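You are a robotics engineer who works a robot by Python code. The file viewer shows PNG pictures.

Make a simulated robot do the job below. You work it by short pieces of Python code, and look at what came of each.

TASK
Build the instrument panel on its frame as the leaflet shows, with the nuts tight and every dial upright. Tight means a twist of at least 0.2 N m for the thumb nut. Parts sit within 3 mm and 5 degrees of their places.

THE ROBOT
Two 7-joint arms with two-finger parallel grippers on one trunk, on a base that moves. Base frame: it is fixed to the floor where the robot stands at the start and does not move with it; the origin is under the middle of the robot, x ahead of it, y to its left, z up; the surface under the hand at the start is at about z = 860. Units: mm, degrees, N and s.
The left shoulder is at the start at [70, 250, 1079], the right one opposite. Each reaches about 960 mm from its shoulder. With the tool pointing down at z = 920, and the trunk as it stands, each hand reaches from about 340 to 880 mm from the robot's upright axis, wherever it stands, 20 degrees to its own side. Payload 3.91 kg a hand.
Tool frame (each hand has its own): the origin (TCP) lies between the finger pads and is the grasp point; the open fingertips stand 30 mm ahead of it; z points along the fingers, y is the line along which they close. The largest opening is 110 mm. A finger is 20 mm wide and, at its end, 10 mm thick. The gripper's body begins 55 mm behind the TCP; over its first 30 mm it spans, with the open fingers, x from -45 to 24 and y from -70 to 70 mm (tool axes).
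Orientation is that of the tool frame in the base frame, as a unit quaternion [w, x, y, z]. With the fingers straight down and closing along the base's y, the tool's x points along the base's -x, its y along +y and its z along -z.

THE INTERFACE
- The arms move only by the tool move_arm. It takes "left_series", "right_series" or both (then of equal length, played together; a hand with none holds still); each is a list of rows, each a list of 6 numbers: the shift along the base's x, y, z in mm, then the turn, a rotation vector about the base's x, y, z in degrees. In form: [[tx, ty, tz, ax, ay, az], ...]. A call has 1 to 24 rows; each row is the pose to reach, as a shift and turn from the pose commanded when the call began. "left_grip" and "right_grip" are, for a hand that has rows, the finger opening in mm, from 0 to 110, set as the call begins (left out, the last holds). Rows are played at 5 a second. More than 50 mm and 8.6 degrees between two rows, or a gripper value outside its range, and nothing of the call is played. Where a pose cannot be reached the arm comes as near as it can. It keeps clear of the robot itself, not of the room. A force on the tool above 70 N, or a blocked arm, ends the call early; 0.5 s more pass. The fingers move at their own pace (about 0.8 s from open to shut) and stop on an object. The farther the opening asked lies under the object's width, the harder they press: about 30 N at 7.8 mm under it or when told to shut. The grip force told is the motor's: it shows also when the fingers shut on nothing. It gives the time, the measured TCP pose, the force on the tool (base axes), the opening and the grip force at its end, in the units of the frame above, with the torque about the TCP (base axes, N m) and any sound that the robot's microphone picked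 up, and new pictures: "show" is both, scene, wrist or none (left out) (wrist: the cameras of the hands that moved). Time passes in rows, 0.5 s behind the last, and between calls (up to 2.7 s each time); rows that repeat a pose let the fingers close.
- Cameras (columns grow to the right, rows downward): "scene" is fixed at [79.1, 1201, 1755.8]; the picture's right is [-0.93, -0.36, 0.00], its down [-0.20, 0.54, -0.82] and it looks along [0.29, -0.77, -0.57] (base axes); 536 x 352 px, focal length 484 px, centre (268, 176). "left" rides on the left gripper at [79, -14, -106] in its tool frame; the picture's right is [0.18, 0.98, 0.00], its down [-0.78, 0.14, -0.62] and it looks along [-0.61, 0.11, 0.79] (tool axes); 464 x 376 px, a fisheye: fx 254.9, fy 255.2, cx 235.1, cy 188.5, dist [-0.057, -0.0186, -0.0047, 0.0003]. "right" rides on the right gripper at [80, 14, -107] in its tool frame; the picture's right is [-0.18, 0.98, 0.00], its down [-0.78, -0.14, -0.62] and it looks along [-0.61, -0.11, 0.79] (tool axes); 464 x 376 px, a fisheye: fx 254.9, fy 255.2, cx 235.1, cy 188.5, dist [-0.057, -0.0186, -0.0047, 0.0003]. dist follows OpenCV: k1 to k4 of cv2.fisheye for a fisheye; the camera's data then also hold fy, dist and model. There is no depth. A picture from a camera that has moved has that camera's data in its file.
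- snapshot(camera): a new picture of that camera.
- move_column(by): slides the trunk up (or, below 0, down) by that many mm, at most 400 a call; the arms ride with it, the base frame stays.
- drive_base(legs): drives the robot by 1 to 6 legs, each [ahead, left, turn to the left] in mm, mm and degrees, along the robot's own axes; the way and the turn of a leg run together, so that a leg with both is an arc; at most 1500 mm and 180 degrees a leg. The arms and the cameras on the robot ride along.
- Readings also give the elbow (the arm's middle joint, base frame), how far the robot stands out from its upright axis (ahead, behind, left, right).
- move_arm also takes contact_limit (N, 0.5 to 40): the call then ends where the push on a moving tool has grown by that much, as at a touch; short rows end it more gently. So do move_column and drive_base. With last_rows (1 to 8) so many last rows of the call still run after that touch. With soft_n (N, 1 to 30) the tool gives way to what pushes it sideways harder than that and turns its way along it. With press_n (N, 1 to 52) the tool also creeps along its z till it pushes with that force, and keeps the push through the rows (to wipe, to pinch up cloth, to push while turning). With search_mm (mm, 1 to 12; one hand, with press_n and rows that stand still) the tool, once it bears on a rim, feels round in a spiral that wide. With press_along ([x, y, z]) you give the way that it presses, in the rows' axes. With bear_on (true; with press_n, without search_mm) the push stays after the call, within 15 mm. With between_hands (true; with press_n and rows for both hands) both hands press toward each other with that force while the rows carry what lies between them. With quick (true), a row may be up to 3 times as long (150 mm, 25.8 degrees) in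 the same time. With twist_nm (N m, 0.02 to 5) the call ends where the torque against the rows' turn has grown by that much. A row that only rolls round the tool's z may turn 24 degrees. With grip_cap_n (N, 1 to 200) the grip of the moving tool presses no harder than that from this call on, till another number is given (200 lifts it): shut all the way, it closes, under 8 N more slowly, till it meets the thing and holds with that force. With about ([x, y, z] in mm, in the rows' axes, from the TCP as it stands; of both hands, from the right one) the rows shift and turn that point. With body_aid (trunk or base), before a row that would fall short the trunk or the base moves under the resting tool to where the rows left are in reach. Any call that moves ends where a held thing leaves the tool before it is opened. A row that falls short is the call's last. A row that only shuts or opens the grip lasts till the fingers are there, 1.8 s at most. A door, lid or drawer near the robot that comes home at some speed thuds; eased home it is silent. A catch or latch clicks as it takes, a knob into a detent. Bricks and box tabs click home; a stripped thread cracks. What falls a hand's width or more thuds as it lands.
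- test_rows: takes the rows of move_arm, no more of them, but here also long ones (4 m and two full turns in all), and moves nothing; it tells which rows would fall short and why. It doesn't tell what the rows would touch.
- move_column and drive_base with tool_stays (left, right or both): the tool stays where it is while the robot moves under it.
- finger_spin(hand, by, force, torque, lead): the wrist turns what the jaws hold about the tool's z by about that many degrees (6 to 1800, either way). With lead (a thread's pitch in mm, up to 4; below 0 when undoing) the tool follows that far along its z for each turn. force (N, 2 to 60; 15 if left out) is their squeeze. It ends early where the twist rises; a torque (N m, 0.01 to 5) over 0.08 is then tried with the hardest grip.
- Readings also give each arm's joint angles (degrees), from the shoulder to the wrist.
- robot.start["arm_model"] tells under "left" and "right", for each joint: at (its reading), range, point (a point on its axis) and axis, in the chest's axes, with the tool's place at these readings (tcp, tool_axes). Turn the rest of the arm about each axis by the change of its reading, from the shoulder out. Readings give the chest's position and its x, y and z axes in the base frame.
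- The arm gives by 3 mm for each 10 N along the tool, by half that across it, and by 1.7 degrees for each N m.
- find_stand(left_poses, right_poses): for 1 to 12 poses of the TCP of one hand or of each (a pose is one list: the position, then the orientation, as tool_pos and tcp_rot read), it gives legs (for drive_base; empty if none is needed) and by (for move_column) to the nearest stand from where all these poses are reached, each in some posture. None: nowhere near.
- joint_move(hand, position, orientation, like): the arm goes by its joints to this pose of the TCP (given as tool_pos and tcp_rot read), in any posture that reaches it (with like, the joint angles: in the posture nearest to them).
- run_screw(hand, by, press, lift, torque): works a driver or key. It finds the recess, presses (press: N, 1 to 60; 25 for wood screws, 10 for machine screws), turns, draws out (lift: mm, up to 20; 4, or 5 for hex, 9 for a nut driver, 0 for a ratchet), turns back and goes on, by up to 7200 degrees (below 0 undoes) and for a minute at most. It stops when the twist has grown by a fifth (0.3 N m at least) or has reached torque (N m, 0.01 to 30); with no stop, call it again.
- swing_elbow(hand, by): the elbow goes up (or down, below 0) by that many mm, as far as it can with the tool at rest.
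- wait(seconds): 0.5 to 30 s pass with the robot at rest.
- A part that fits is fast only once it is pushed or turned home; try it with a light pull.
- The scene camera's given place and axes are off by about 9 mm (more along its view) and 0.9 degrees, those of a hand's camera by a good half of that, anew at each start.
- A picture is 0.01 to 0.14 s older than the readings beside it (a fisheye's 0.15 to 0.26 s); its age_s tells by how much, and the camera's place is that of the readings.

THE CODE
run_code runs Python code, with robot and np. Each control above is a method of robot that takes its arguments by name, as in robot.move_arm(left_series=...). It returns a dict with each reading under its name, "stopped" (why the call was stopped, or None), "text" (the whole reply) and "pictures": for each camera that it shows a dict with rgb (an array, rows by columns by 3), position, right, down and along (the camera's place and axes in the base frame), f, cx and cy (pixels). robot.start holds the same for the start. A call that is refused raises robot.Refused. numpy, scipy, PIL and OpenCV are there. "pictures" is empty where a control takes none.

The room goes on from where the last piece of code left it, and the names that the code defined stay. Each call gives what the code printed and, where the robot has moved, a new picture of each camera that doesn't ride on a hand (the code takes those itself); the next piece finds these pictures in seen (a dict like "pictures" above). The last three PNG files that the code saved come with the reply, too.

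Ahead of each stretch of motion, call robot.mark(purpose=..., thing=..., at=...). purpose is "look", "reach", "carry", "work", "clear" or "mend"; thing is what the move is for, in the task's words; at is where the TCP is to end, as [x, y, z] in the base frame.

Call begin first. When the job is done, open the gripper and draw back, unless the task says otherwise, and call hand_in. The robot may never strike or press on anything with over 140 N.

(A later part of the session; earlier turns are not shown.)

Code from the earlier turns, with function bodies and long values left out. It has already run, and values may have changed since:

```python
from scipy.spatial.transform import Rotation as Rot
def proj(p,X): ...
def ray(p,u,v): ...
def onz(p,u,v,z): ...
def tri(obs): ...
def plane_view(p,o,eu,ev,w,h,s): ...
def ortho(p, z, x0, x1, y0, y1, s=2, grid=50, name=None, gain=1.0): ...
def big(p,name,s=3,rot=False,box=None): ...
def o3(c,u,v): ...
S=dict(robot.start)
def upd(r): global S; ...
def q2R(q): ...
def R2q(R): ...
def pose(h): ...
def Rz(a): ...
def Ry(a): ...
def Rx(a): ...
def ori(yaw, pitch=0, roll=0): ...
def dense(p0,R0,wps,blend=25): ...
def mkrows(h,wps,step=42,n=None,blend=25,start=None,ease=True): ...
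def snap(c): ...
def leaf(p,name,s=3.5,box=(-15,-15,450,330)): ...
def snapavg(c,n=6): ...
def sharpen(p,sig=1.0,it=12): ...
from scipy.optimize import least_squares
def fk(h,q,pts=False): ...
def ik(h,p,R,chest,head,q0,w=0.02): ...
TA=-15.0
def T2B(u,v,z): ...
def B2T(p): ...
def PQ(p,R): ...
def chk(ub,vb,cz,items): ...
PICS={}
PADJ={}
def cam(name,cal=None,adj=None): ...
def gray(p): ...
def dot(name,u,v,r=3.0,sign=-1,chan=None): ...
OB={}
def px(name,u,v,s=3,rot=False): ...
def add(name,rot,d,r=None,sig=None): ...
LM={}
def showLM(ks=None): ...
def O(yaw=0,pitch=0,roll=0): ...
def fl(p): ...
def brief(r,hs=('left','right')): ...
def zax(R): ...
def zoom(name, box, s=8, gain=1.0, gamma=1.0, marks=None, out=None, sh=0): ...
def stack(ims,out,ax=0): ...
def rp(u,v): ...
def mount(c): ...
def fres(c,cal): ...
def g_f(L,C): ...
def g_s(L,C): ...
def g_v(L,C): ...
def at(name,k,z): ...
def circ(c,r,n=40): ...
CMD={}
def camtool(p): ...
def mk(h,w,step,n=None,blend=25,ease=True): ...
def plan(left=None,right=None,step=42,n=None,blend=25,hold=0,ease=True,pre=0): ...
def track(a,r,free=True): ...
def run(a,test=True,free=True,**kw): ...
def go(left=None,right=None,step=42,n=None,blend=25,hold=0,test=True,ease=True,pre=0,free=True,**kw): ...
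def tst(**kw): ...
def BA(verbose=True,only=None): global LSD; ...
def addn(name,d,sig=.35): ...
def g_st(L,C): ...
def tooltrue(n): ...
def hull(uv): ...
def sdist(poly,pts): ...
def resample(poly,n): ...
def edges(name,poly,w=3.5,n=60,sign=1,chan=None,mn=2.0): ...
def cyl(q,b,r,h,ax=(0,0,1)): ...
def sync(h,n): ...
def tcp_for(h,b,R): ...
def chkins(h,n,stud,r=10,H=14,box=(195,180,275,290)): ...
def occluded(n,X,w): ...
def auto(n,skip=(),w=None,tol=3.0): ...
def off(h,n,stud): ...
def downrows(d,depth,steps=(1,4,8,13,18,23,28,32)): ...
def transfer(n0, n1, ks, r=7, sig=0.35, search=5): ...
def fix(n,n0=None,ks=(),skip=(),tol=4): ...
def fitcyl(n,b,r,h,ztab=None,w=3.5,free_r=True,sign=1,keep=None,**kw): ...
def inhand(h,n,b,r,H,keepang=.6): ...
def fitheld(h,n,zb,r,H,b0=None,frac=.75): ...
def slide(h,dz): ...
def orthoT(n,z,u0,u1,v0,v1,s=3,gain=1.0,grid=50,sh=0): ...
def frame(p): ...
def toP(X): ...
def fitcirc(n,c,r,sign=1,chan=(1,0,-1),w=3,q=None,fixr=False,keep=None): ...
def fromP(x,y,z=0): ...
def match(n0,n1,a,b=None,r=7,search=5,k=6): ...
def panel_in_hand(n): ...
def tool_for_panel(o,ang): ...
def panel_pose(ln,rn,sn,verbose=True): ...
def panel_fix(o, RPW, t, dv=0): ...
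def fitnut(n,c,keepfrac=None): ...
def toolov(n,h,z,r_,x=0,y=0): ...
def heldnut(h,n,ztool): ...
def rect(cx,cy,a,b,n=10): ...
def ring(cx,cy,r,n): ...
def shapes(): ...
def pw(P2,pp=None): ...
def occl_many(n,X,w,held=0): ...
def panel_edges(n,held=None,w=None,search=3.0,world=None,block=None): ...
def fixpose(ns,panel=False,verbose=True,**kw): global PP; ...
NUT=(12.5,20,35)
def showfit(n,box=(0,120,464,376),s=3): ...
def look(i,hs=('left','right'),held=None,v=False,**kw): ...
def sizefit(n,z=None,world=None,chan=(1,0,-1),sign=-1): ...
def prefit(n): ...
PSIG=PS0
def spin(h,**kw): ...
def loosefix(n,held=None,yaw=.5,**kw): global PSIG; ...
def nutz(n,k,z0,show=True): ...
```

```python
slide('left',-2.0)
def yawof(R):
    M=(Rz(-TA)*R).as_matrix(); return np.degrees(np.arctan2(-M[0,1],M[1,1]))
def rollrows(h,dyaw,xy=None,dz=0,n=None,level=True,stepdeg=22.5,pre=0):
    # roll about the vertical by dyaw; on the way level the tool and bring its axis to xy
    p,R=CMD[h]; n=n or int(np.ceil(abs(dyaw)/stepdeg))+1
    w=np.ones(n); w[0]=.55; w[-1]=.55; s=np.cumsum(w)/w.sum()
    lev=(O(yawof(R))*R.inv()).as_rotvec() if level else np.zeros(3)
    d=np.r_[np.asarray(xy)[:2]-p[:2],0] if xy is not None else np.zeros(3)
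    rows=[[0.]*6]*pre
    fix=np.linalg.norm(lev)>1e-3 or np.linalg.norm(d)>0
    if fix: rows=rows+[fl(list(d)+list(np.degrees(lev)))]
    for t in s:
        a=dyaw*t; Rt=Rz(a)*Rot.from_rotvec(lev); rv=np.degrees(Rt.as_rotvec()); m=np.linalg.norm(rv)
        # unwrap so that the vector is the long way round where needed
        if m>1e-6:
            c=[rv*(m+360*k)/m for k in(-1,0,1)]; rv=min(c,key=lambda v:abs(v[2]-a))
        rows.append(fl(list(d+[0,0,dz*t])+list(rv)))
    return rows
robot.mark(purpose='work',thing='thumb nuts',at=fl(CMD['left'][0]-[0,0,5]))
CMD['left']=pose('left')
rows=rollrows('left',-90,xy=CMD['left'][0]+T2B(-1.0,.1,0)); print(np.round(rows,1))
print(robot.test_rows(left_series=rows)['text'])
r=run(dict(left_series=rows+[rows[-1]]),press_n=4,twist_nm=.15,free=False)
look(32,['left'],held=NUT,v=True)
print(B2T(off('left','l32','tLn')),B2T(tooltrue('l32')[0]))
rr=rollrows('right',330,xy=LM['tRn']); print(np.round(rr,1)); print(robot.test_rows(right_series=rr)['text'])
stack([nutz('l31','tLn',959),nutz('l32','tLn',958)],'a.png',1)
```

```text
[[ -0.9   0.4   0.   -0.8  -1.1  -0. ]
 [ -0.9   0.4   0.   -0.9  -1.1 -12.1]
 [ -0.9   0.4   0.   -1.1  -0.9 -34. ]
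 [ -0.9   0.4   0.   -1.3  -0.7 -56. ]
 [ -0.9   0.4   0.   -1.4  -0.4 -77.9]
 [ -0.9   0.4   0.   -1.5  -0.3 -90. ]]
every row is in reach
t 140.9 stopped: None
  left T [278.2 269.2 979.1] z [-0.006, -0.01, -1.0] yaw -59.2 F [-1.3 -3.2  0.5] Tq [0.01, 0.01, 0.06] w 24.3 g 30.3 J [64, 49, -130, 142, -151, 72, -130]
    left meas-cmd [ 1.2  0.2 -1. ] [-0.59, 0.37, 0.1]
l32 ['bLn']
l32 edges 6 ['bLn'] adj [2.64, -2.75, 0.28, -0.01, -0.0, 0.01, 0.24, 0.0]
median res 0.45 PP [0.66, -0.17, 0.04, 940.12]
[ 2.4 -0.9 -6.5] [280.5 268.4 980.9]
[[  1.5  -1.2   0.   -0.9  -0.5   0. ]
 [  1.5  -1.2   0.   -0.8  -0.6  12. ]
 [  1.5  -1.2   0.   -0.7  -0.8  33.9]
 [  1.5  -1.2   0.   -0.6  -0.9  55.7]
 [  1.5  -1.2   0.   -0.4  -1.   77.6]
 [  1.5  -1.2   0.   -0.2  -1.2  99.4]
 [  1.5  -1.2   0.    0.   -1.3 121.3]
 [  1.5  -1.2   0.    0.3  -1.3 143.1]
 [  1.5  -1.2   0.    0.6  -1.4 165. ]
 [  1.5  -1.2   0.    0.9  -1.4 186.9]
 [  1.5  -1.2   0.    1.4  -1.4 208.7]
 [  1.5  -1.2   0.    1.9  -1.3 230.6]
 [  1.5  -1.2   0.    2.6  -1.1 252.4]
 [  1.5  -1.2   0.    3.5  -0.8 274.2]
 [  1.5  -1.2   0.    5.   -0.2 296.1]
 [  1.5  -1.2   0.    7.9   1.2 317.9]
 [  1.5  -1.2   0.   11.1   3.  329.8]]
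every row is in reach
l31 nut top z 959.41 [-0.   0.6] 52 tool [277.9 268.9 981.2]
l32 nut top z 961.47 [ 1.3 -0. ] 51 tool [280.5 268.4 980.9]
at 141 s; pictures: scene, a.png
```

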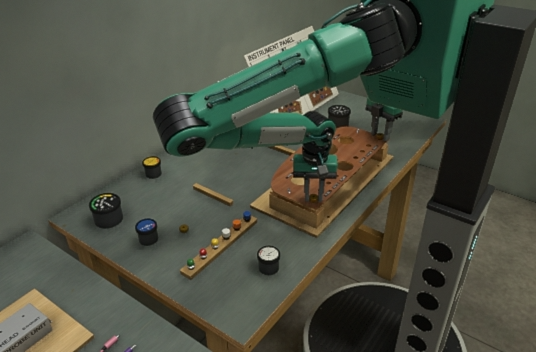

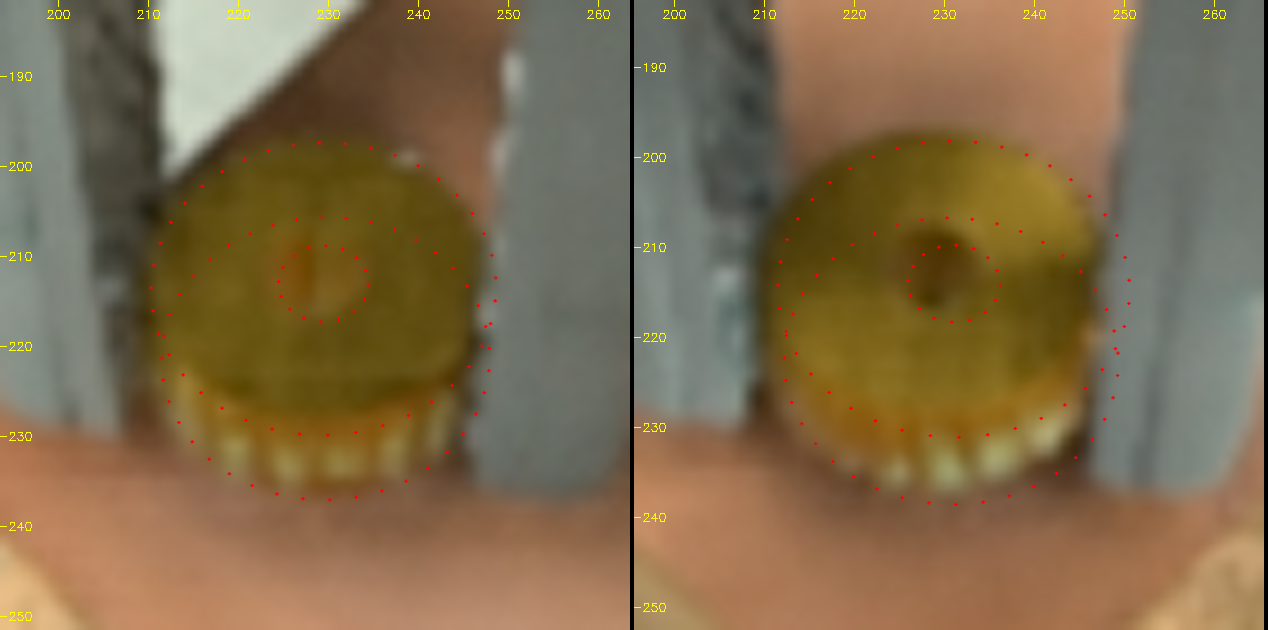

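```python
def levelrow(h,xy,z=None):
    p,R=CMD[h]; d=np.r_[np.asarray(xy)[:2]-p[:2],0 if z is None else z-p[2]]
    return fl(list(d)+list(np.degrees((O(yawof(R))*R.inv()).as_rotvec())))
def roll(dyaw,n=None,dz=0,d=(0,0)):
    n=n or int(np.ceil(abs(dyaw)/23.0+.9)); w=np.ones(n); w[0]=.55; w[-1]=.55; s=np.cumsum(w)/w.sum()
    return [fl([d[0],d[1],dz*t,0,0,dyaw*t]) for t in s]
for h in('left','right'): CMD[h]=pose(h)
r=run(dict(left_series=[levelrow('left',LM['tLn'],978.5)],right_series=[levelrow('right',LM['tRn'],978)]),left_grip=37,right_grip=37)
rr=roll(330); rl=roll(200,len(rr))
r=run(dict(left_series=rl+rl[-1:],right_series=rr+rr[-1:]))
print(B2T(S['right_elbow']),B2T(S['left_elbow']))
for h in('left','right'): PICS[h[0]+'33']=snapavg(h,4)
big(PICS['l33'],'b.png',2,rot=True); big(PICS['r33'],'c.png',2,rot=True)
```

```text
t 141.7 stopped: None
  left T [278.5 268.9 977.7] z [0.007, 0.001, -1.0] yaw -59.3 F [-0.7 -0.3  0.2] Tq [-0.06, -0.04, -0.02] w 37.5 g 0.0 J [62, 49, -129, 142, -152, 74, -130]
  right T [ 274.9 -140.5  979.3] z [0.0, 0.0, -1.0] yaw 75.0 F [ 0.3 -0.1  0.3] Tq [0.01, -0.02, -0.02] w 36.7 g 0.0 J [-19, 41, -39, 142, -164, 100, 160]
    left meas-cmd [ 0.6  0.2 -0.8] [0.08, -0.4, -0.16]
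    right meas-cmd [0.6 0.9 1.3] [0.0, 0.0, -0.0]
t 145.4 stopped: None
  left T [278.6 269.1 978.1] z [-0.009, -0.002, -1.0] yaw 140.7 F [ 0.5  1.3 -0.4] Tq [-0.01, 0.02, 0.0] w 37.5 g 0.0 J [18, 56, -80, 142, -153, 88, 43]
  right T [ 275.1 -140.8  978.9] z [0.001, 0.003, -1.0] yaw 44.9 F [0.1 0.2 0.7] Tq [-0.03, -0.01, 0.02] w 36.7 g 0.0 J [55, 51, -121, 142, -152, 78, -120]
    left meas-cmd [ 0.6  0.3 -0.2] [-0.06, 0.39, -0.06]
    right meas-cmd [0.6 0.4 0.5] [0.16, -0.04, -0.1]
[ 354.9 -490.4 1265.9] [ 221.8  634.9 1206.5]
at 145 s; pictures: scene, b.png, c.png
```

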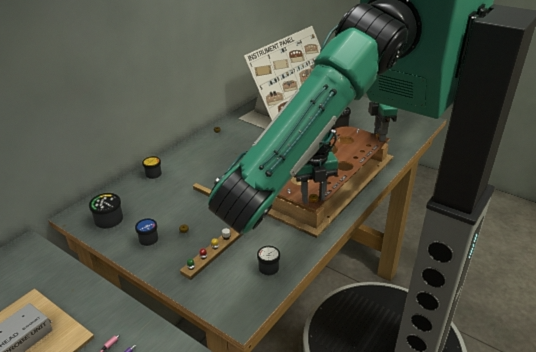

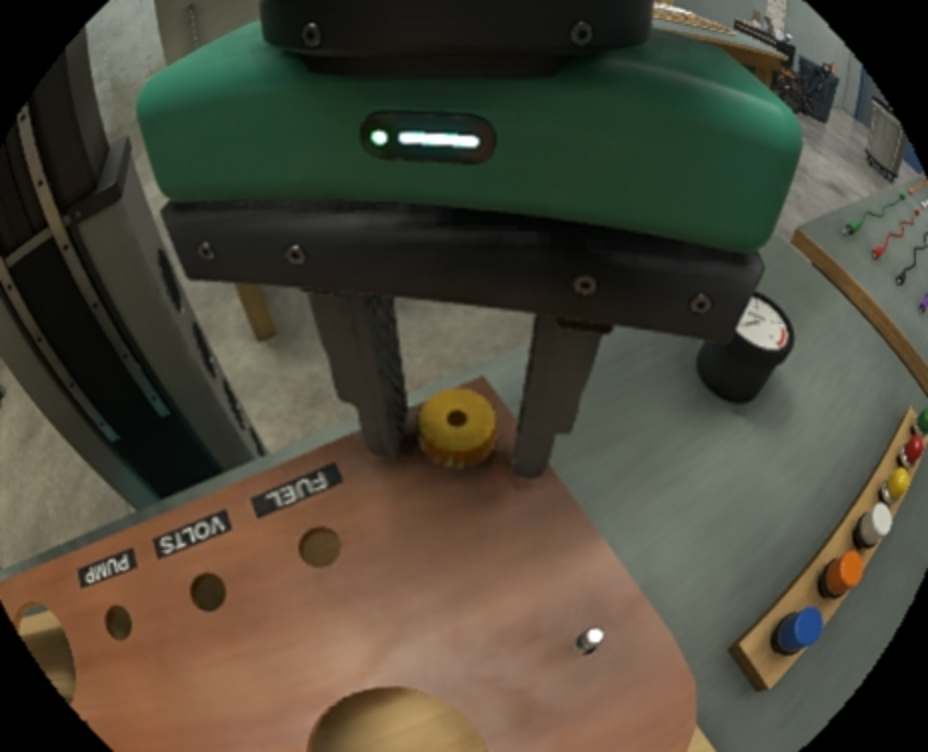

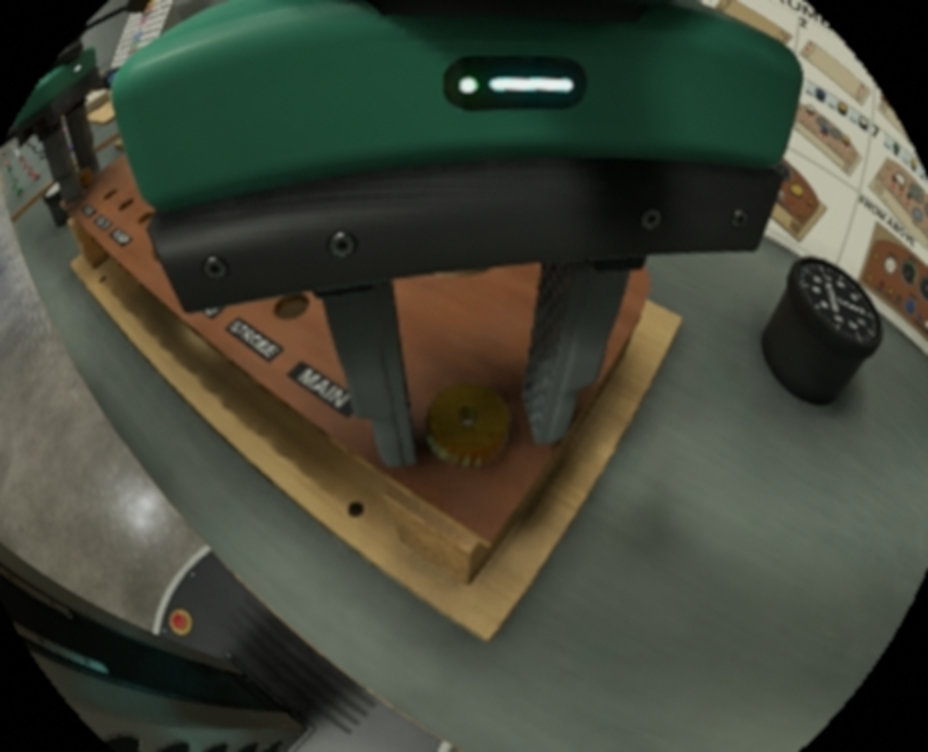

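```python
OB[('l33','tLf')]=(*dot('l33',*px('l33',594,636,2,True),4,sign=1),.4)
auto('r33',tol=4,skip=['n3','n4t','bLf']); 
for k,(u,v) in dict(cBR=(486,640),cTR=(682,319),cBL=(71,263)).items(): OB[('r33',k)]=(*px('r33',u,v,2,True),.6)
loosefix('l33',(13,15,36)); loosefix('r33',(13,15,36))
stack([nutz('l33','tLn',959),nutz('r33','tRn',958)],'a.png',1); print(B2T(LM['tLn']),B2T(LM['tRn']))
```

```text
r33 ['bLn', 'bRn']
l33 edges 125 ['tLf'] adj [-0.34, -1.61, 0.6, 0.0, 0.07, -0.15, -0.21, -0.24]
median res 0.24 PP [0.66, -0.17, 0.04, 940.12]
r33 edges 19 ['bLn', 'bRn', 'cBR', 'cTR', 'cBL'] adj [0.51, -0.1, 0.56, 0.0, 0.02, -0.13, -0.31, 0.0]
median res 0.17 PP [0.66, -0.17, 0.04, 940.12]
l33 nut top z 959.30 [0.  0.1] 52 tool [279.2 268.6 978.3]
r33 nut top z 957.25 [ 0.  -0.1] 52 tool [ 275.6 -141.7  979.5]
[277.9 268.8 951.9] [ 274.3 -141.4  951.9]
at 145 s; pictures: a.png
```

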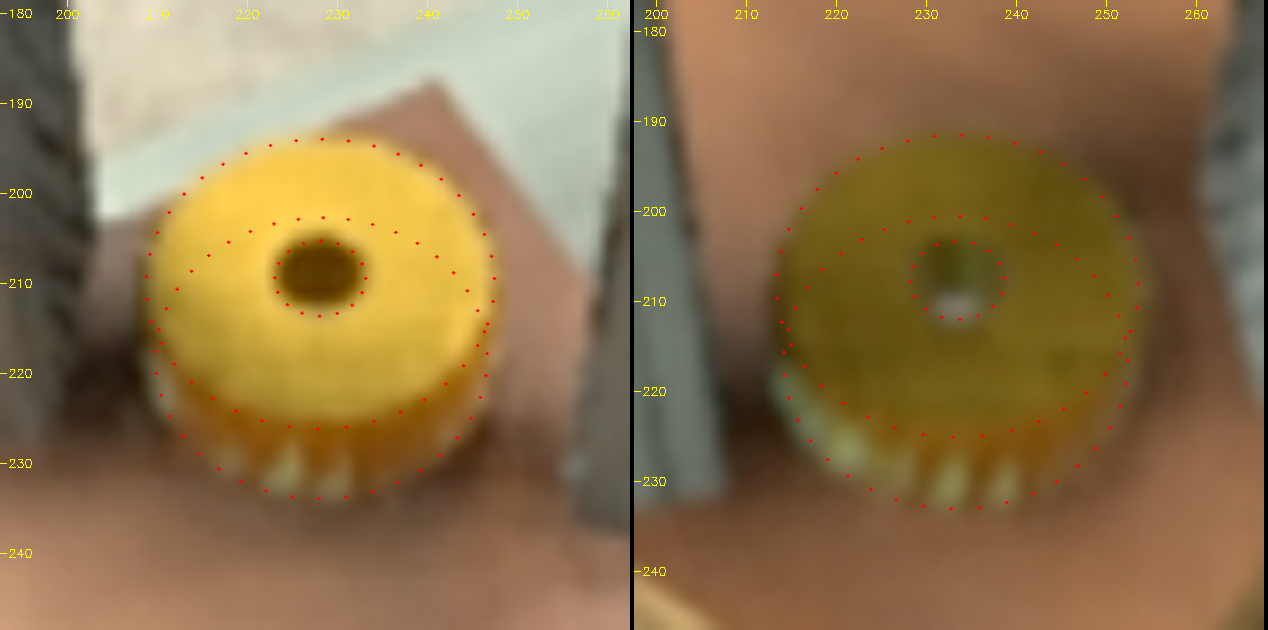

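```python
def stroke(hs,deg=220,grip=22,twist=.1,press=None,lead=1.0,corr=None):
    a={}; 
    for h in hs:
        d=(corr or {}).get(h,(0,0)); a[h+'_series']=[[0.]*6]+roll(-deg,dz=0 if press else -lead*deg/360,d=d)
    kw={h+'_grip':grip for h in hs}
    if press: kw['press_n']=press
    return run(a,test=False,twist_nm=twist,free=not press,**kw)
def back(hs,yaws,xy,zs={}):
    a={}; dy={h:(yaws[h]-yawof(CMD[h][1]))%360 for h in hs}; n=max(len(roll(v)) for v in dy.values())
    for h in hs:
        p=CMD[h][0]; rows=roll(dy[h],n,dz=zs.get(h,p[2])-p[2],d=(xy[h]-p)[:2]); a[h+'_series']=[[0.]*6]+rows+rows[-1:]
    return run(a,test=False,**{h+'_grip':36 for h in hs})
def measure(hs,i,studs,show=True):
    ims=[]
    for h in hs:
        n=h[0]+str(i); n0=REF[h]; PICS[n]=snapavg(h,4); PADJ[n]=np.zeros(6)
        transfer(n0,n,[k for m,k in list(OB) if m==n0],r=6); loosefix(n,(13,15,36),verbose=False); ims.append(nutz(n,studs[h],NZ[h]))
    stack(ims,'a.png',1)
REF=dict(left='l33',right='r33'); NZ=dict(left=958.5,right=956.5)
XY=dict(left=LM['tLn']+T2B(-.5,0,0),right=LM['tRn']+T2B(-.5,0,0)); YAW=dict(left=150,right=45); ST=dict(left='tLn',right='tRn')
B=('left','right')
robot.mark(purpose='work',thing='thumb nuts',at=fl(np.r_[LM['tLn'][:2],975]))
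r=stroke(B,press=3,corr={h:(XY[h]-CMD[h][0])[:2] for h in B})
if not r['stopped']:
    r=back(B,YAW,XY); measure(B,34,ST)
```

```text
t 149.3 stopped: None
  left T [276.6 270.  977.6] z [0.003, 0.001, -1.0] yaw -79.0 F [1.5 1.4 1.8] Tq [0.01, -0.02, 0.0] w 25.3 g 11.4 J [62, 49, -129, 141, -152, 74, -150]
  right T [ 272.3 -141.2  979.3] z [-0.004, 0.001, -1.0] yaw -175.4 F [-6.4  0.2  1.5] Tq [0.05, 0.11, 0.04] w 24.6 g 9.3 J [4, 53, -66, 142, -157, 92, 71]
    left meas-cmd [-0.7  1.2 -0.6] [0.11, 0.07, 0.25]
    right meas-cmd [-1.5  0.2  0.8] [0.1, 0.21, -0.42]
t 153.3 stopped: None
  left T [277.6 267.8 976.9] z [-0.002, 0.002, -1.0] yaw 150.2 F [ 1.1 -0.3  0.5] Tq [-0.04, -0.0, 0.02] w 36.2 g 0.0 J [12, 55, -74, 141, -155, 89, 50]
  right T [ 276.5 -142.1  975.5] z [-0.001, -0.003, -1.0] yaw 45.6 F [ 0.4 -0.4 -0.1] Tq [-0.03, -0.01, -0.01] w 35.2 g 0.0 J [52, 52, -118, 141, -152, 78, -123]
    left meas-cmd [ 0.2 -1.  -0.7] [0.25, -0.11, 0.18]
    right meas-cmd [ 2.7 -0.7 -3.8] [-0.26, 0.28, 0.63]
l34 transferred ['tLf']
l34 nut top z 958.69 [0.  0.1] 52 tool [277.9 267.5 977.3]
r34 transferred ['bLn', 'bRn', 'cBR', 'cTR', 'cBL']
r34 nut top z 957.72 [ 0.  -0.4] 16 tool [ 275.3 -142.4  978. ]
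at 153 s; pictures: scene, a.png
```

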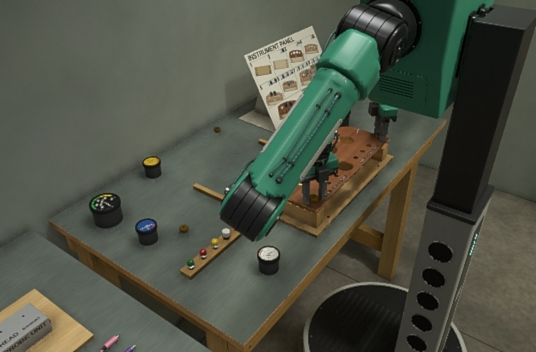

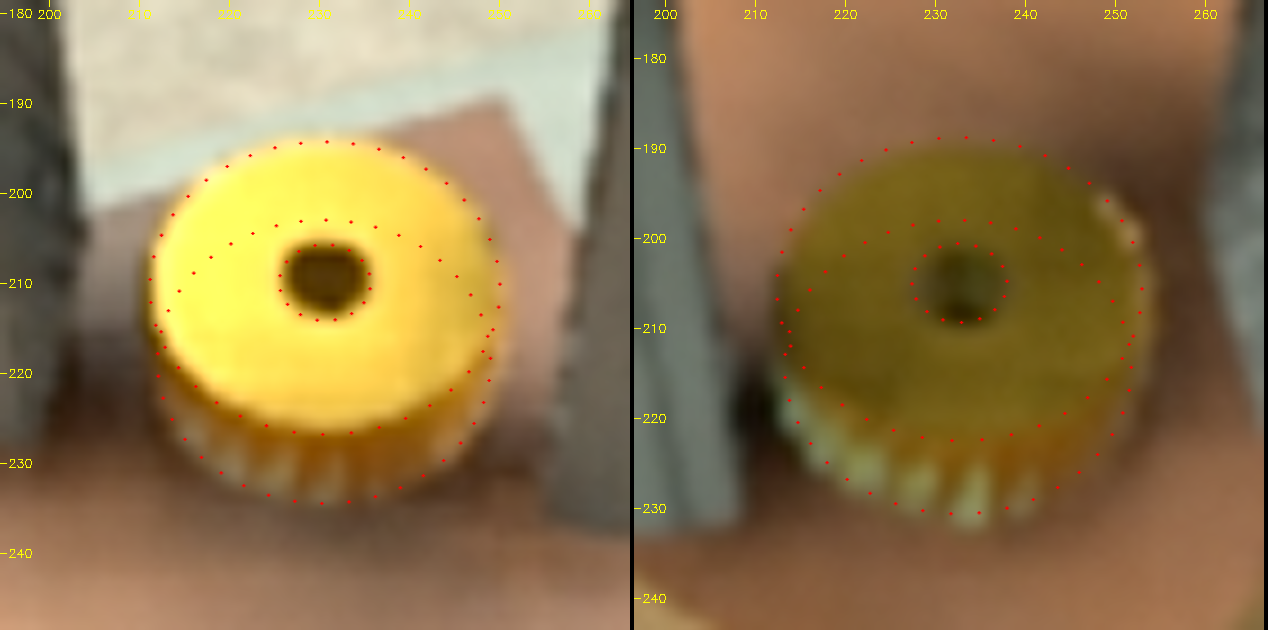

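```python
def raw(a,quiet=True,**kw):
    r=upd(robot.move_arm(**a,**kw))
    for h in B:
        if h+'_series' in a:
            row=a[h+'_series'][-1]; p,R=CMD[h]; p=p+np.array(row[:3]); R=Rot.from_rotvec(np.radians(row[3:]))*R
            if r['stopped']: R=pose(h)[1]
            CMD[h]=(p,R)
    if r['stopped'] or not quiet: brief(r,[h for h in B if h+'_series' in a])
    return r
def stroke(hs,deg=220,grip=22,twist=.1,lead=1.0):
    a={h+'_series':[[0.]*6]+roll(-deg,dz=-lead*deg/360) for h in hs}
    r=raw(a,twist_nm=twist,**{h+'_grip':grip for h in hs})
    print('stroke t=%.0f'%r['clock'],*[(h,B2T(S[h+'_tool_pos']),B2T(S[h+'_force']),S[h+'_ft_torque'][2],S[h+'_gripper_force']) for h in hs]); return r
def back(hs,corr={},hold=0):
    a={}; dy={h:(YAW[h]-yawof(CMD[h][1])+20)%360-20 for h in hs}; n=max(len(roll(v)) for v in dy.values())
    for h in hs:
        c=corr.get(h,np.zeros(3)); rows=roll(dy[h],n,dz=c[2],d=c[:2]); a[h+'_series']=[[0.]*6]+rows+rows[-1:]*hold
    return raw(a,**{h+'_grip':35 for h in hs})
sync('left','l34'); sync('right','r34')
for h in B: CMD[h]=(CMD[h][0],O(yawof(pose(h)[1])))
corr=dict(left=T2B(0,1.0,0.8),right=T2B(-1.3,1.2,-.5))
for i in range(6):
    if i==0:
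        a={h+'_series':[fl(list(corr[h])+[0,0,0])]+[fl(list(np.array(x[:3])+corr[h])+x[3:]) for x in roll(-220,dz=-.6)] for h in B}
        r=raw(a,quiet=False,twist_nm=.1,left_grip=22,right_grip=22)
    else: r=stroke(B)
    if r['stopped']: break
    r=back(B)
    if r['stopped']: break
```

```text
t 156.3 stopped: None
  left T [277.1 268.2 975.8] z [0.001, 0.006, -1.0] yaw -70.2 F [-1.9 -0.1 -1.2] Tq [-0.07, 0.08, 0.01] w 24.6 g 10.4 J [59, 50, -125, 141, -151, 76, -144]
  right T [ 272.9 -140.9  975.7] z [0.001, 0.004, -1.0] yaw -174.6 F [-1.2 -1.5 -0.2] Tq [-0.11, 0.06, 0.04] w 25.0 g 10.7 J [3, 53, -65, 142, -157, 92, 70]
stroke t=162 ('left', array([277.7, 269.2, 974.7]), array([-2.8, -0.8,  1. ]), 0.04, 11.3) ('right', array([ 273.7, -141.1,  976.5]), array([-1. , -0.8,  1.4]), 0.0, 10.6)
stroke t=169 ('left', array([276.9, 269.4, 976. ]), array([-2.9,  0.6,  1.6]), -0.01, 11.5) ('right', array([ 273.1, -141.1,  975.1]), array([-1.2, -2.3, -0.2]), 0.07, 9.3)
t 174.2 stopped: stopped in row 5 (right hand): the torque grew by the amount asked; the commanded pose is now the measured one
  left T [278.2 268.9 974.7] z [-0.004, 0.001, -1.0] yaw 93.7 F [ 0.9 -0.7  1.8] Tq [0.01, -0.06, -0.03] w 24.8 g 9.5 J [23, 56, -86, 141, -153, 86, -1]
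  right T [ 276.5 -142.   974.4] z [-0.004, -0.004, -1.0] yaw -11.0 F [ 0.6 -0.2 -0.3] Tq [-0.01, -0.0, -0.06] w 24.5 g 10.6 J [38, 55, -103, 141, -152, 83, -75]
  !! ['stopped in row 5 (right hand): the torque grew by the amount asked; the commanded pose is now the measured one']
stroke t=174 ('left', array([278.2, 268.9, 974.7]), array([ 0.9, -0.7,  1.8]), -0.03, 9.5) ('right', array([ 276.5, -142. ,  974.4]), array([ 0.6, -0.2, -0.3]), -0.06, 10.6)
at 174 s; pictures: scene
```

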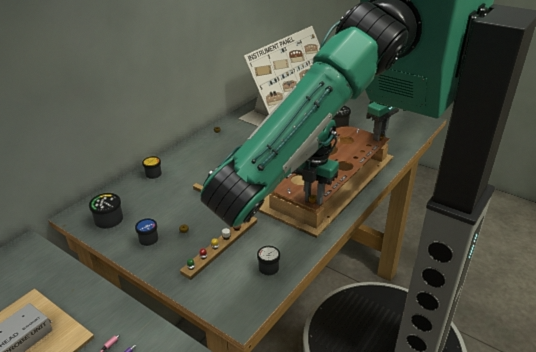

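```python
for h in B: CMD[h]=pose(h)
def tighten(h,twist=.27,step=3.0,n=22,grip=0):
    y0=yawof(pose(h)[1]); rows=[[0.]*6]*2+[[0,0,-step*i/360,0,0,-step*i] for i in range(1,n+1)]
    r=raw({h+'_series':rows},quiet=False,twist_nm=twist,**{h+'_grip':grip}); CMD[h]=pose(h) if r['stopped'] else CMD[h]
    print('turned %.1f'%((y0-yawof(pose(h)[1]))%360)); return r
r=tighten('right')
```

```text
t 179.7 stopped: None
  right T [ 274.9 -142.8  975.5] z [-0.009, 0.001, -1.0] yaw -76.6 F [-5.4 -5.4  0.4] Tq [-0.11, 0.0, 0.24] w 24.3 g 28.6 J [23, 56, -87, 141, -154, 86, -17]
turned 65.6
at 180 s; pictures: scene
```

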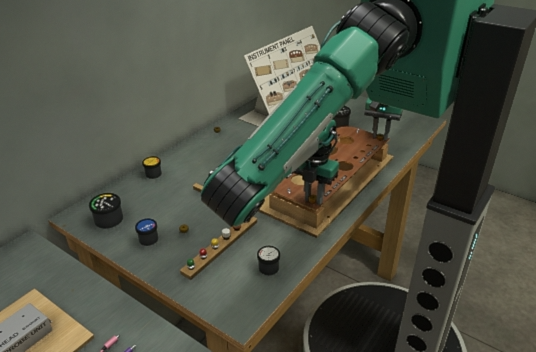

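```python
d=T2B(-.7,-.7,0)
rows=[fl([d[0],d[1],0,0,0,-a]) for a in(3,6,9,12,15,18,18,18,18)]
r=raw(dict(right_series=rows),quiet=False,twist_nm=.15); print([l for l in r['text'].split('\n') if 'mean' in l or 'torque' in l or 'sound' in l])
```

```text
t 182.0 stopped: None
  right T [ 273.4 -143.1  974.8] z [-0.007, 0.004, -1.0] yaw -94.8 F [-4.7 -2.7  1.4] Tq [-0.08, 0.03, 0.12] w 24.3 g 29.0 J [20, 56, -84, 141, -154, 87, -1]
['left_mean force: [2.48, -0.17, 1.41]', 'left_ft_torque: [0.03, -0.1, 0.02]', 'right_mean force: [-3.99, -2.28, 1.27]', 'right_ft_torque: [-0.07, 0.05, 0.12]']
at 182 s; pictures: scene
```

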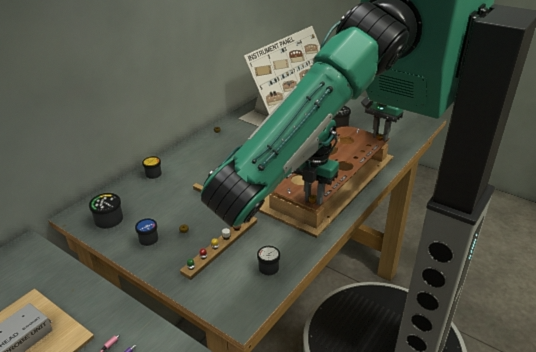

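```python
PICS['r35']=snapavg('right',6); PICS['l35']=snapavg('left',6); auto('r35',tol=4,skip=['n3','n4t'])
loosefix('r35',(13,15,36)); loosefix('l35',(13,15,36))
stack([nutz('l35','tLn',956),nutz('r35','tRn',955)],'a.png',1); big(PICS['r35'],'b.png',3,rot=True)
```

```text
r35 []
r35 edges 78 [] adj [-0.44, 0.34, 0.96, 0.04, 0.05, 0.03, -0.39, 0.17]
median res 0.31 PP [0.66, -0.17, 0.04, 940.12]
l35 edges 87 [] adj [-0.13, -1.89, 1.33, -0.06, 0.03, 0.0, -0.28, 0.1]
median res 0.35 PP [0.66, -0.17, 0.04, 940.12]
l35 nut top z 958.12 [ 0.1 -0. ] 11 tool [278.2 267.6 975.8]
r35 nut top z 955.06 [0. 0.] 51 tool [ 274.9 -142.3  975.8]
at 182 s; pictures: a.png, b.png
```

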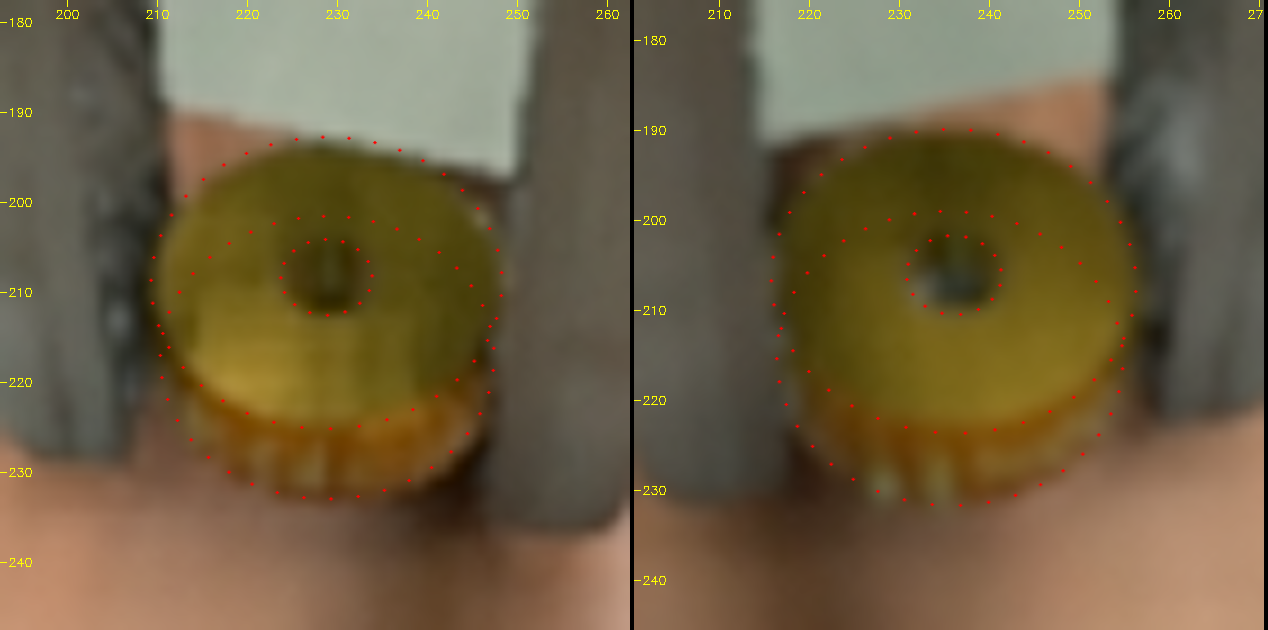

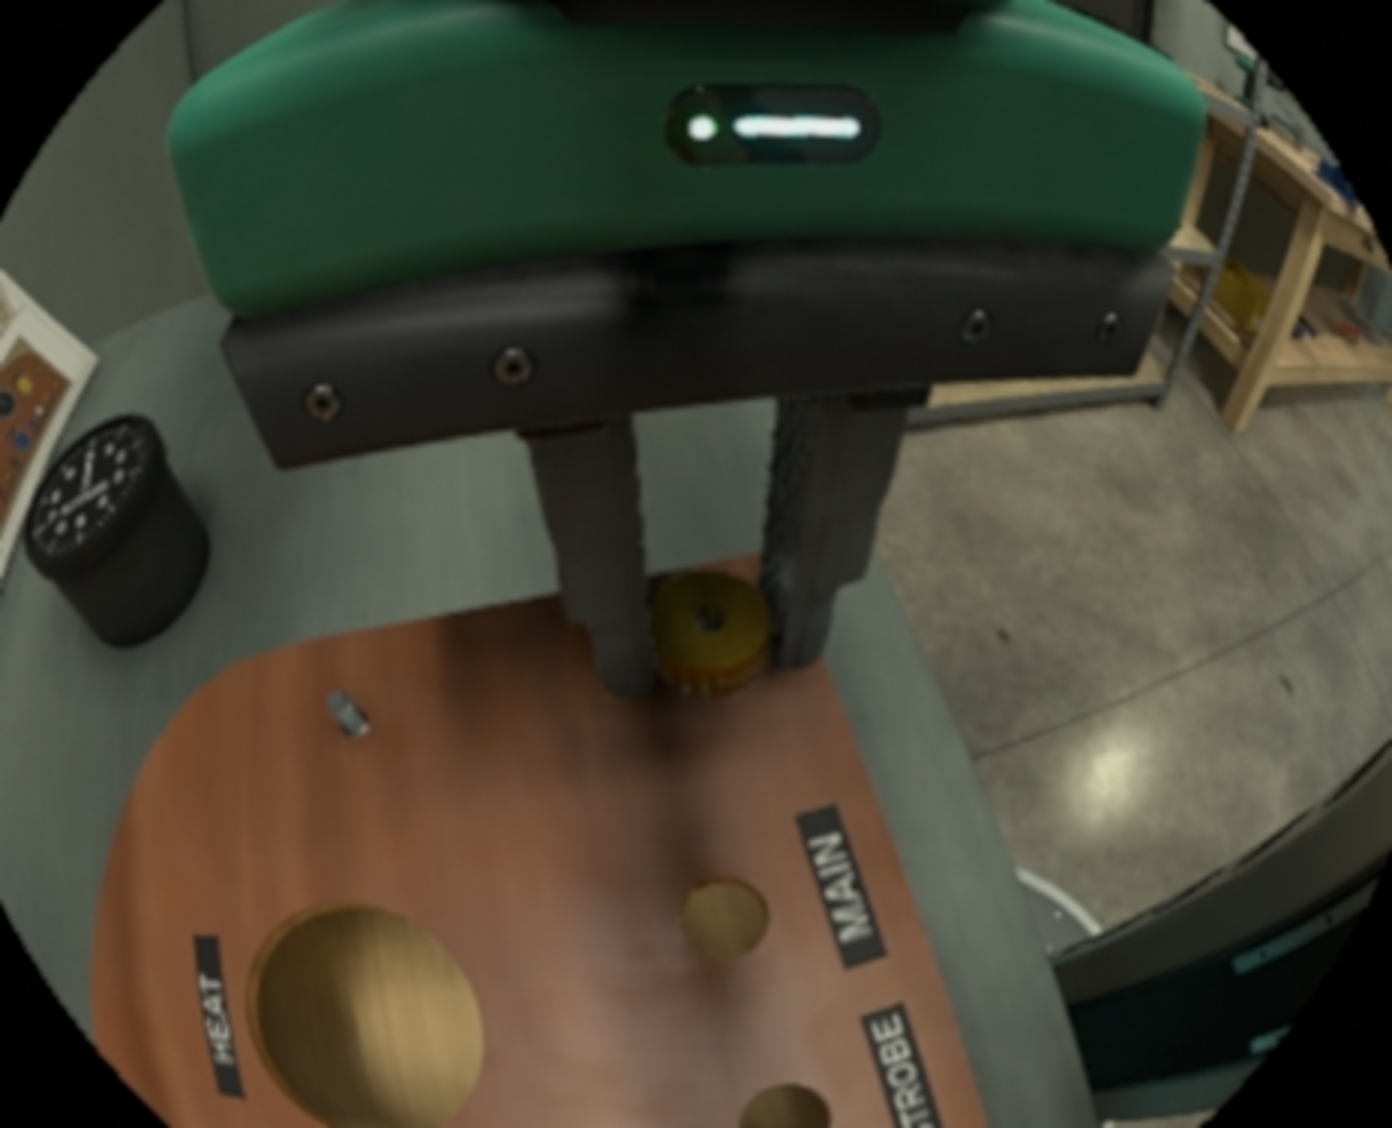

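```python
r=spin('right',by=180,lead=1,torque=.3,force=25)
```

```text
t 192.1 stopped: the twist at the wrist rose to the torque asked for
  right T [ 272.9 -143.4  974.3] z [-0.002, 0.009, -1.0] yaw -113.3 F [-0.   0.4 -0.1] Tq [-0.02, 0.04, 0.01] w 38.5 g 0.0 J [16, 56, -79, 141, -155, 87, 16]
  !! ['fingers rolled: 2.0', 'strokes: 2', 'stopped: the twist at the wrist rose to the torque asked for']
elbow [ 214.6 -509.9 1199.4]
at 192 s; pictures: scene
```

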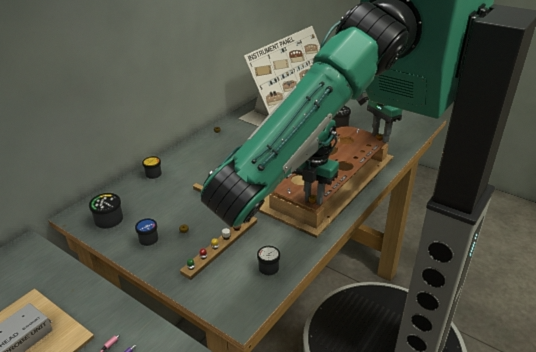

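```python
L=('left',)
CMD['left']=(tooltrue('l35')[0],O(yawof(pose('left')[1])))
d=T2B(-.2,.7,0)
a=dict(left_series=[fl(list(np.array(x[:3])+d)+x[3:]) for x in roll(-164,dz=-.2)])
r=raw(a,quiet=False,twist_nm=.1)
for i in range(4):
    if r['stopped']: break
    r=back(L,corr=dict(left=T2B(-.2,0,.2)))
    if r['stopped']: break
    r=stroke(L)
```

```text
t 194.3 stopped: None
  left T [277.2 269.3 974.1] z [0.002, 0.004, -1.0] yaw -70.2 F [-1.   1.9 -0.2] Tq [-0.06, -0.02, 0.02] w 24.8 g 9.5 J [58, 51, -125, 141, -152, 75, -144]
stroke t=201 ('left', array([277.5, 269.9, 974.4]), array([ 2.8, -4.1,  0.1]), 0.05, 10.7)
t 207.4 stopped: stopped in row 5 (left hand): the torque grew by the amount asked; the commanded pose is now the measured one
  left T [277.3 270.  974.7] z [-0.002, 0.001, -1.0] yaw 88.9 F [ 2.6 -0.1 -0.3] Tq [-0.02, -0.01, -0.06] w 24.8 g 8.8 J [23, 57, -86, 141, -154, 86, -6]
  !! ['stopped in row 5 (left hand): the torque grew by the amount asked; the commanded pose is now the measured one']
stroke t=207 ('left', array([277.3, 270. , 974.7]), array([ 2.6, -0.1, -0.3]), -0.06, 8.8)
at 207 s; pictures: scene
```

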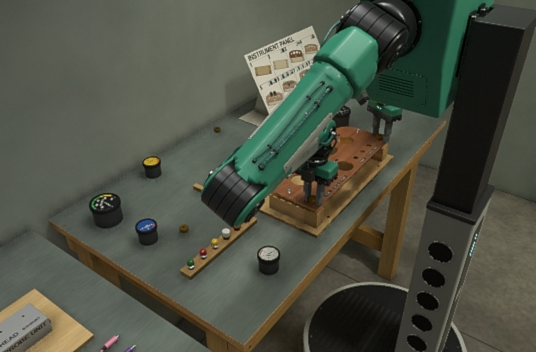

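```python
r=spin('left',by=180,lead=1,torque=.3,force=25)
PICS['l36']=snapavg('left',6); loosefix('l36',(13,15,36)); stack([nutz('l36','tLn',954.5)],'a.png',1)
```

```text
t 216.7 stopped: None
  left T [277.9 268.  974.2] z [-0.003, -0.0, -1.0] yaw -91.0 F [-0.6 -0.9 -1.2] Tq [-0.0, -0.02, 0.0] w 38.7 g 0.1 J [50, 53, -116, 141, -152, 78, -170]
  !! ['fingers rolled: 180.0', 'strokes: 2']
elbow [ 332.7  623.3 1257.4]
l36 edges 12 [] adj [0.32, 0.16, -0.12, 0.0, 0.0, 0.13, -0.07, 0.04]
median res 0.16 PP [0.66, -0.17, 0.04, 940.12]
l36 nut top z 953.37 [-0.5  0. ] 49 tool [277.7 268.5 973.8]
at 217 s; pictures: scene, a.png
```

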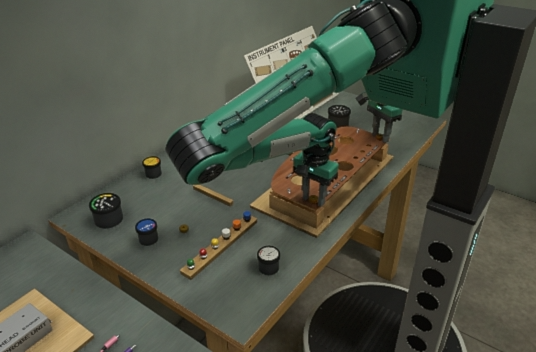

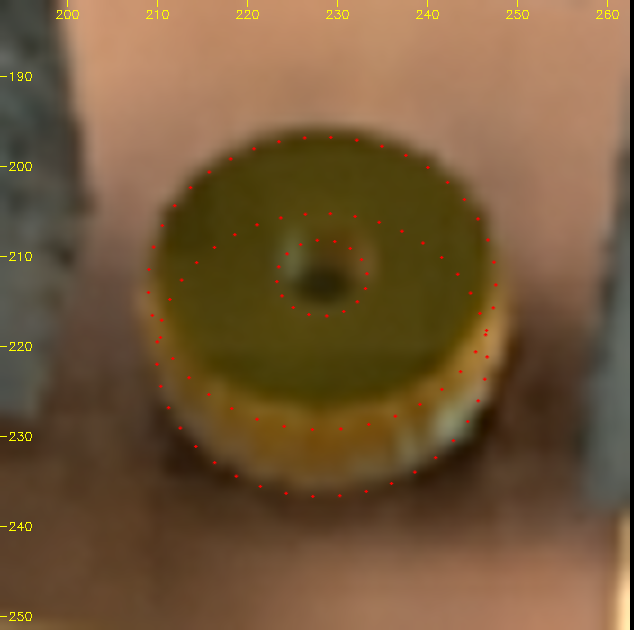

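```python
r=raw(dict(left_series=roll(170,dz=.3)),quiet=False)
r=spin('left',by=540,lead=1,torque=.3,force=20)
```

```text
t 219.5 stopped: None
  left T [278.2 268.4 973.9] z [-0.006, -0.003, -1.0] yaw 79.3 F [ 0.7 -0.4  0.3] Tq [0.04, -0.05, 0.0] w 38.7 g 0.1 J [13, 56, -76, 141, -155, 88, -21]
t 261.1 stopped: None
  left T [277.9 267.9 974.7] z [0.001, -0.001, -1.0] yaw 79.8 F [ 0.2 -1.3 -0.1] Tq [0.0, -0.01, 0.01] w 39.2 g 0.1 J [10, 55, -72, 141, -156, 89, -22]
  !! ['fingers rolled: 540.0', 'strokes: 5']
elbow [ 193.1  629.3 1188.9]
at 261 s; pictures: scene
```

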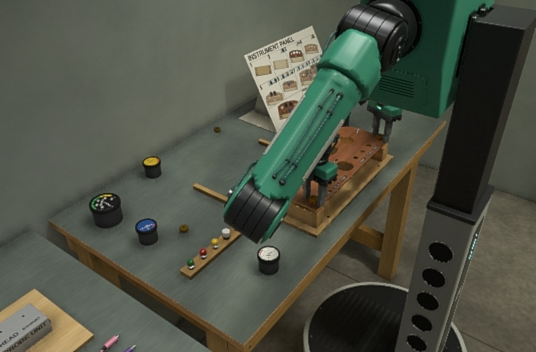

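```python
print(r['text'])
PICS['l37']=snapavg('left',8); loosefix('l37',(13,15,36)); PICS['s37']=snapavg('scene',12); PICS['r37']=snapavg('right',8); loosefix('r37',(13,15,36))
stack([nutz('l37','tLn',954.5),nutz('r37','tRn',954.5)],'a.png',1); big(PICS['l37'],'b.png',3,rot=True)
```

```text
clock: 261.1
left_tool_pos: [337.8, 186.8, 974.7]
left_tcp_rot: [0.0, -0.536, 0.845, -0.001]
left_force: [-0.1, -1.3, -0.1]
left_mean force: [-0.17, 0.05, -0.35]
left_ft_torque: [0.0, -0.01, 0.01]
left_width: 39.2
left_gripper_force: 0.1
left_joint angles: [10.1, 55.1, -72.2, 140.9, -155.6, 89.1, -21.8]
left_elbow: [349.4, 557.9, 1188.9]
right_tool_pos: [226.1, -207.9, 974.3]
right_tcp_rot: [-0.004, 0.9, 0.436, 0.002]
right_force: [-0.6, 0.0, 0.2]
right_mean force: [-0.17, -0.02, 0.06]
right_ft_torque: [0.0, -0.02, -0.02]
right_width: 38.5
right_gripper_force: 0.1
right_joint angles: [15.6, 55.9, -79.0, 141.1, -155.2, 87.4, 15.5]
right_elbow: [75.4, -546.9, 1197.7]
trunk travel left (down, up): [-863.0, 77.0]
robot x, y, heading: [89.6, 41.5, -15.0]
stands out: [290.0, 290.0, 643.0, 643.0]
chest position: [90.3, 39.8, 1427.5]
chest axes: [[0.9662, -0.2579, -0.0015], [0.2579, 0.9662, 0.0], [0.0015, -0.0004, 1.0]]
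fingers rolled: 540.0
strokes: 5
l37 edges 102 [] adj [-0.54, -0.72, 1.88, -0.04, 0.08, -0.01, -0.26, 0.1]
median res 0.37 PP [0.66, -0.17, 0.04, 940.12]
r37 edges 95 [] adj [1.18, 0.34, 1.2, -0.01, -0.18, 0.1, -0.27, 0.36]
median res 0.19 PP [0.66, -0.17, 0.04, 940.12]
l37 nut top z 956.46 [0. 0.] 52 tool [278.  267.5 975.8]
r37 nut top z 954.75 [-0.  0.] 53 tool [ 274.7 -142.6  975.9]
at 261 s; pictures: a.png, b.png
```

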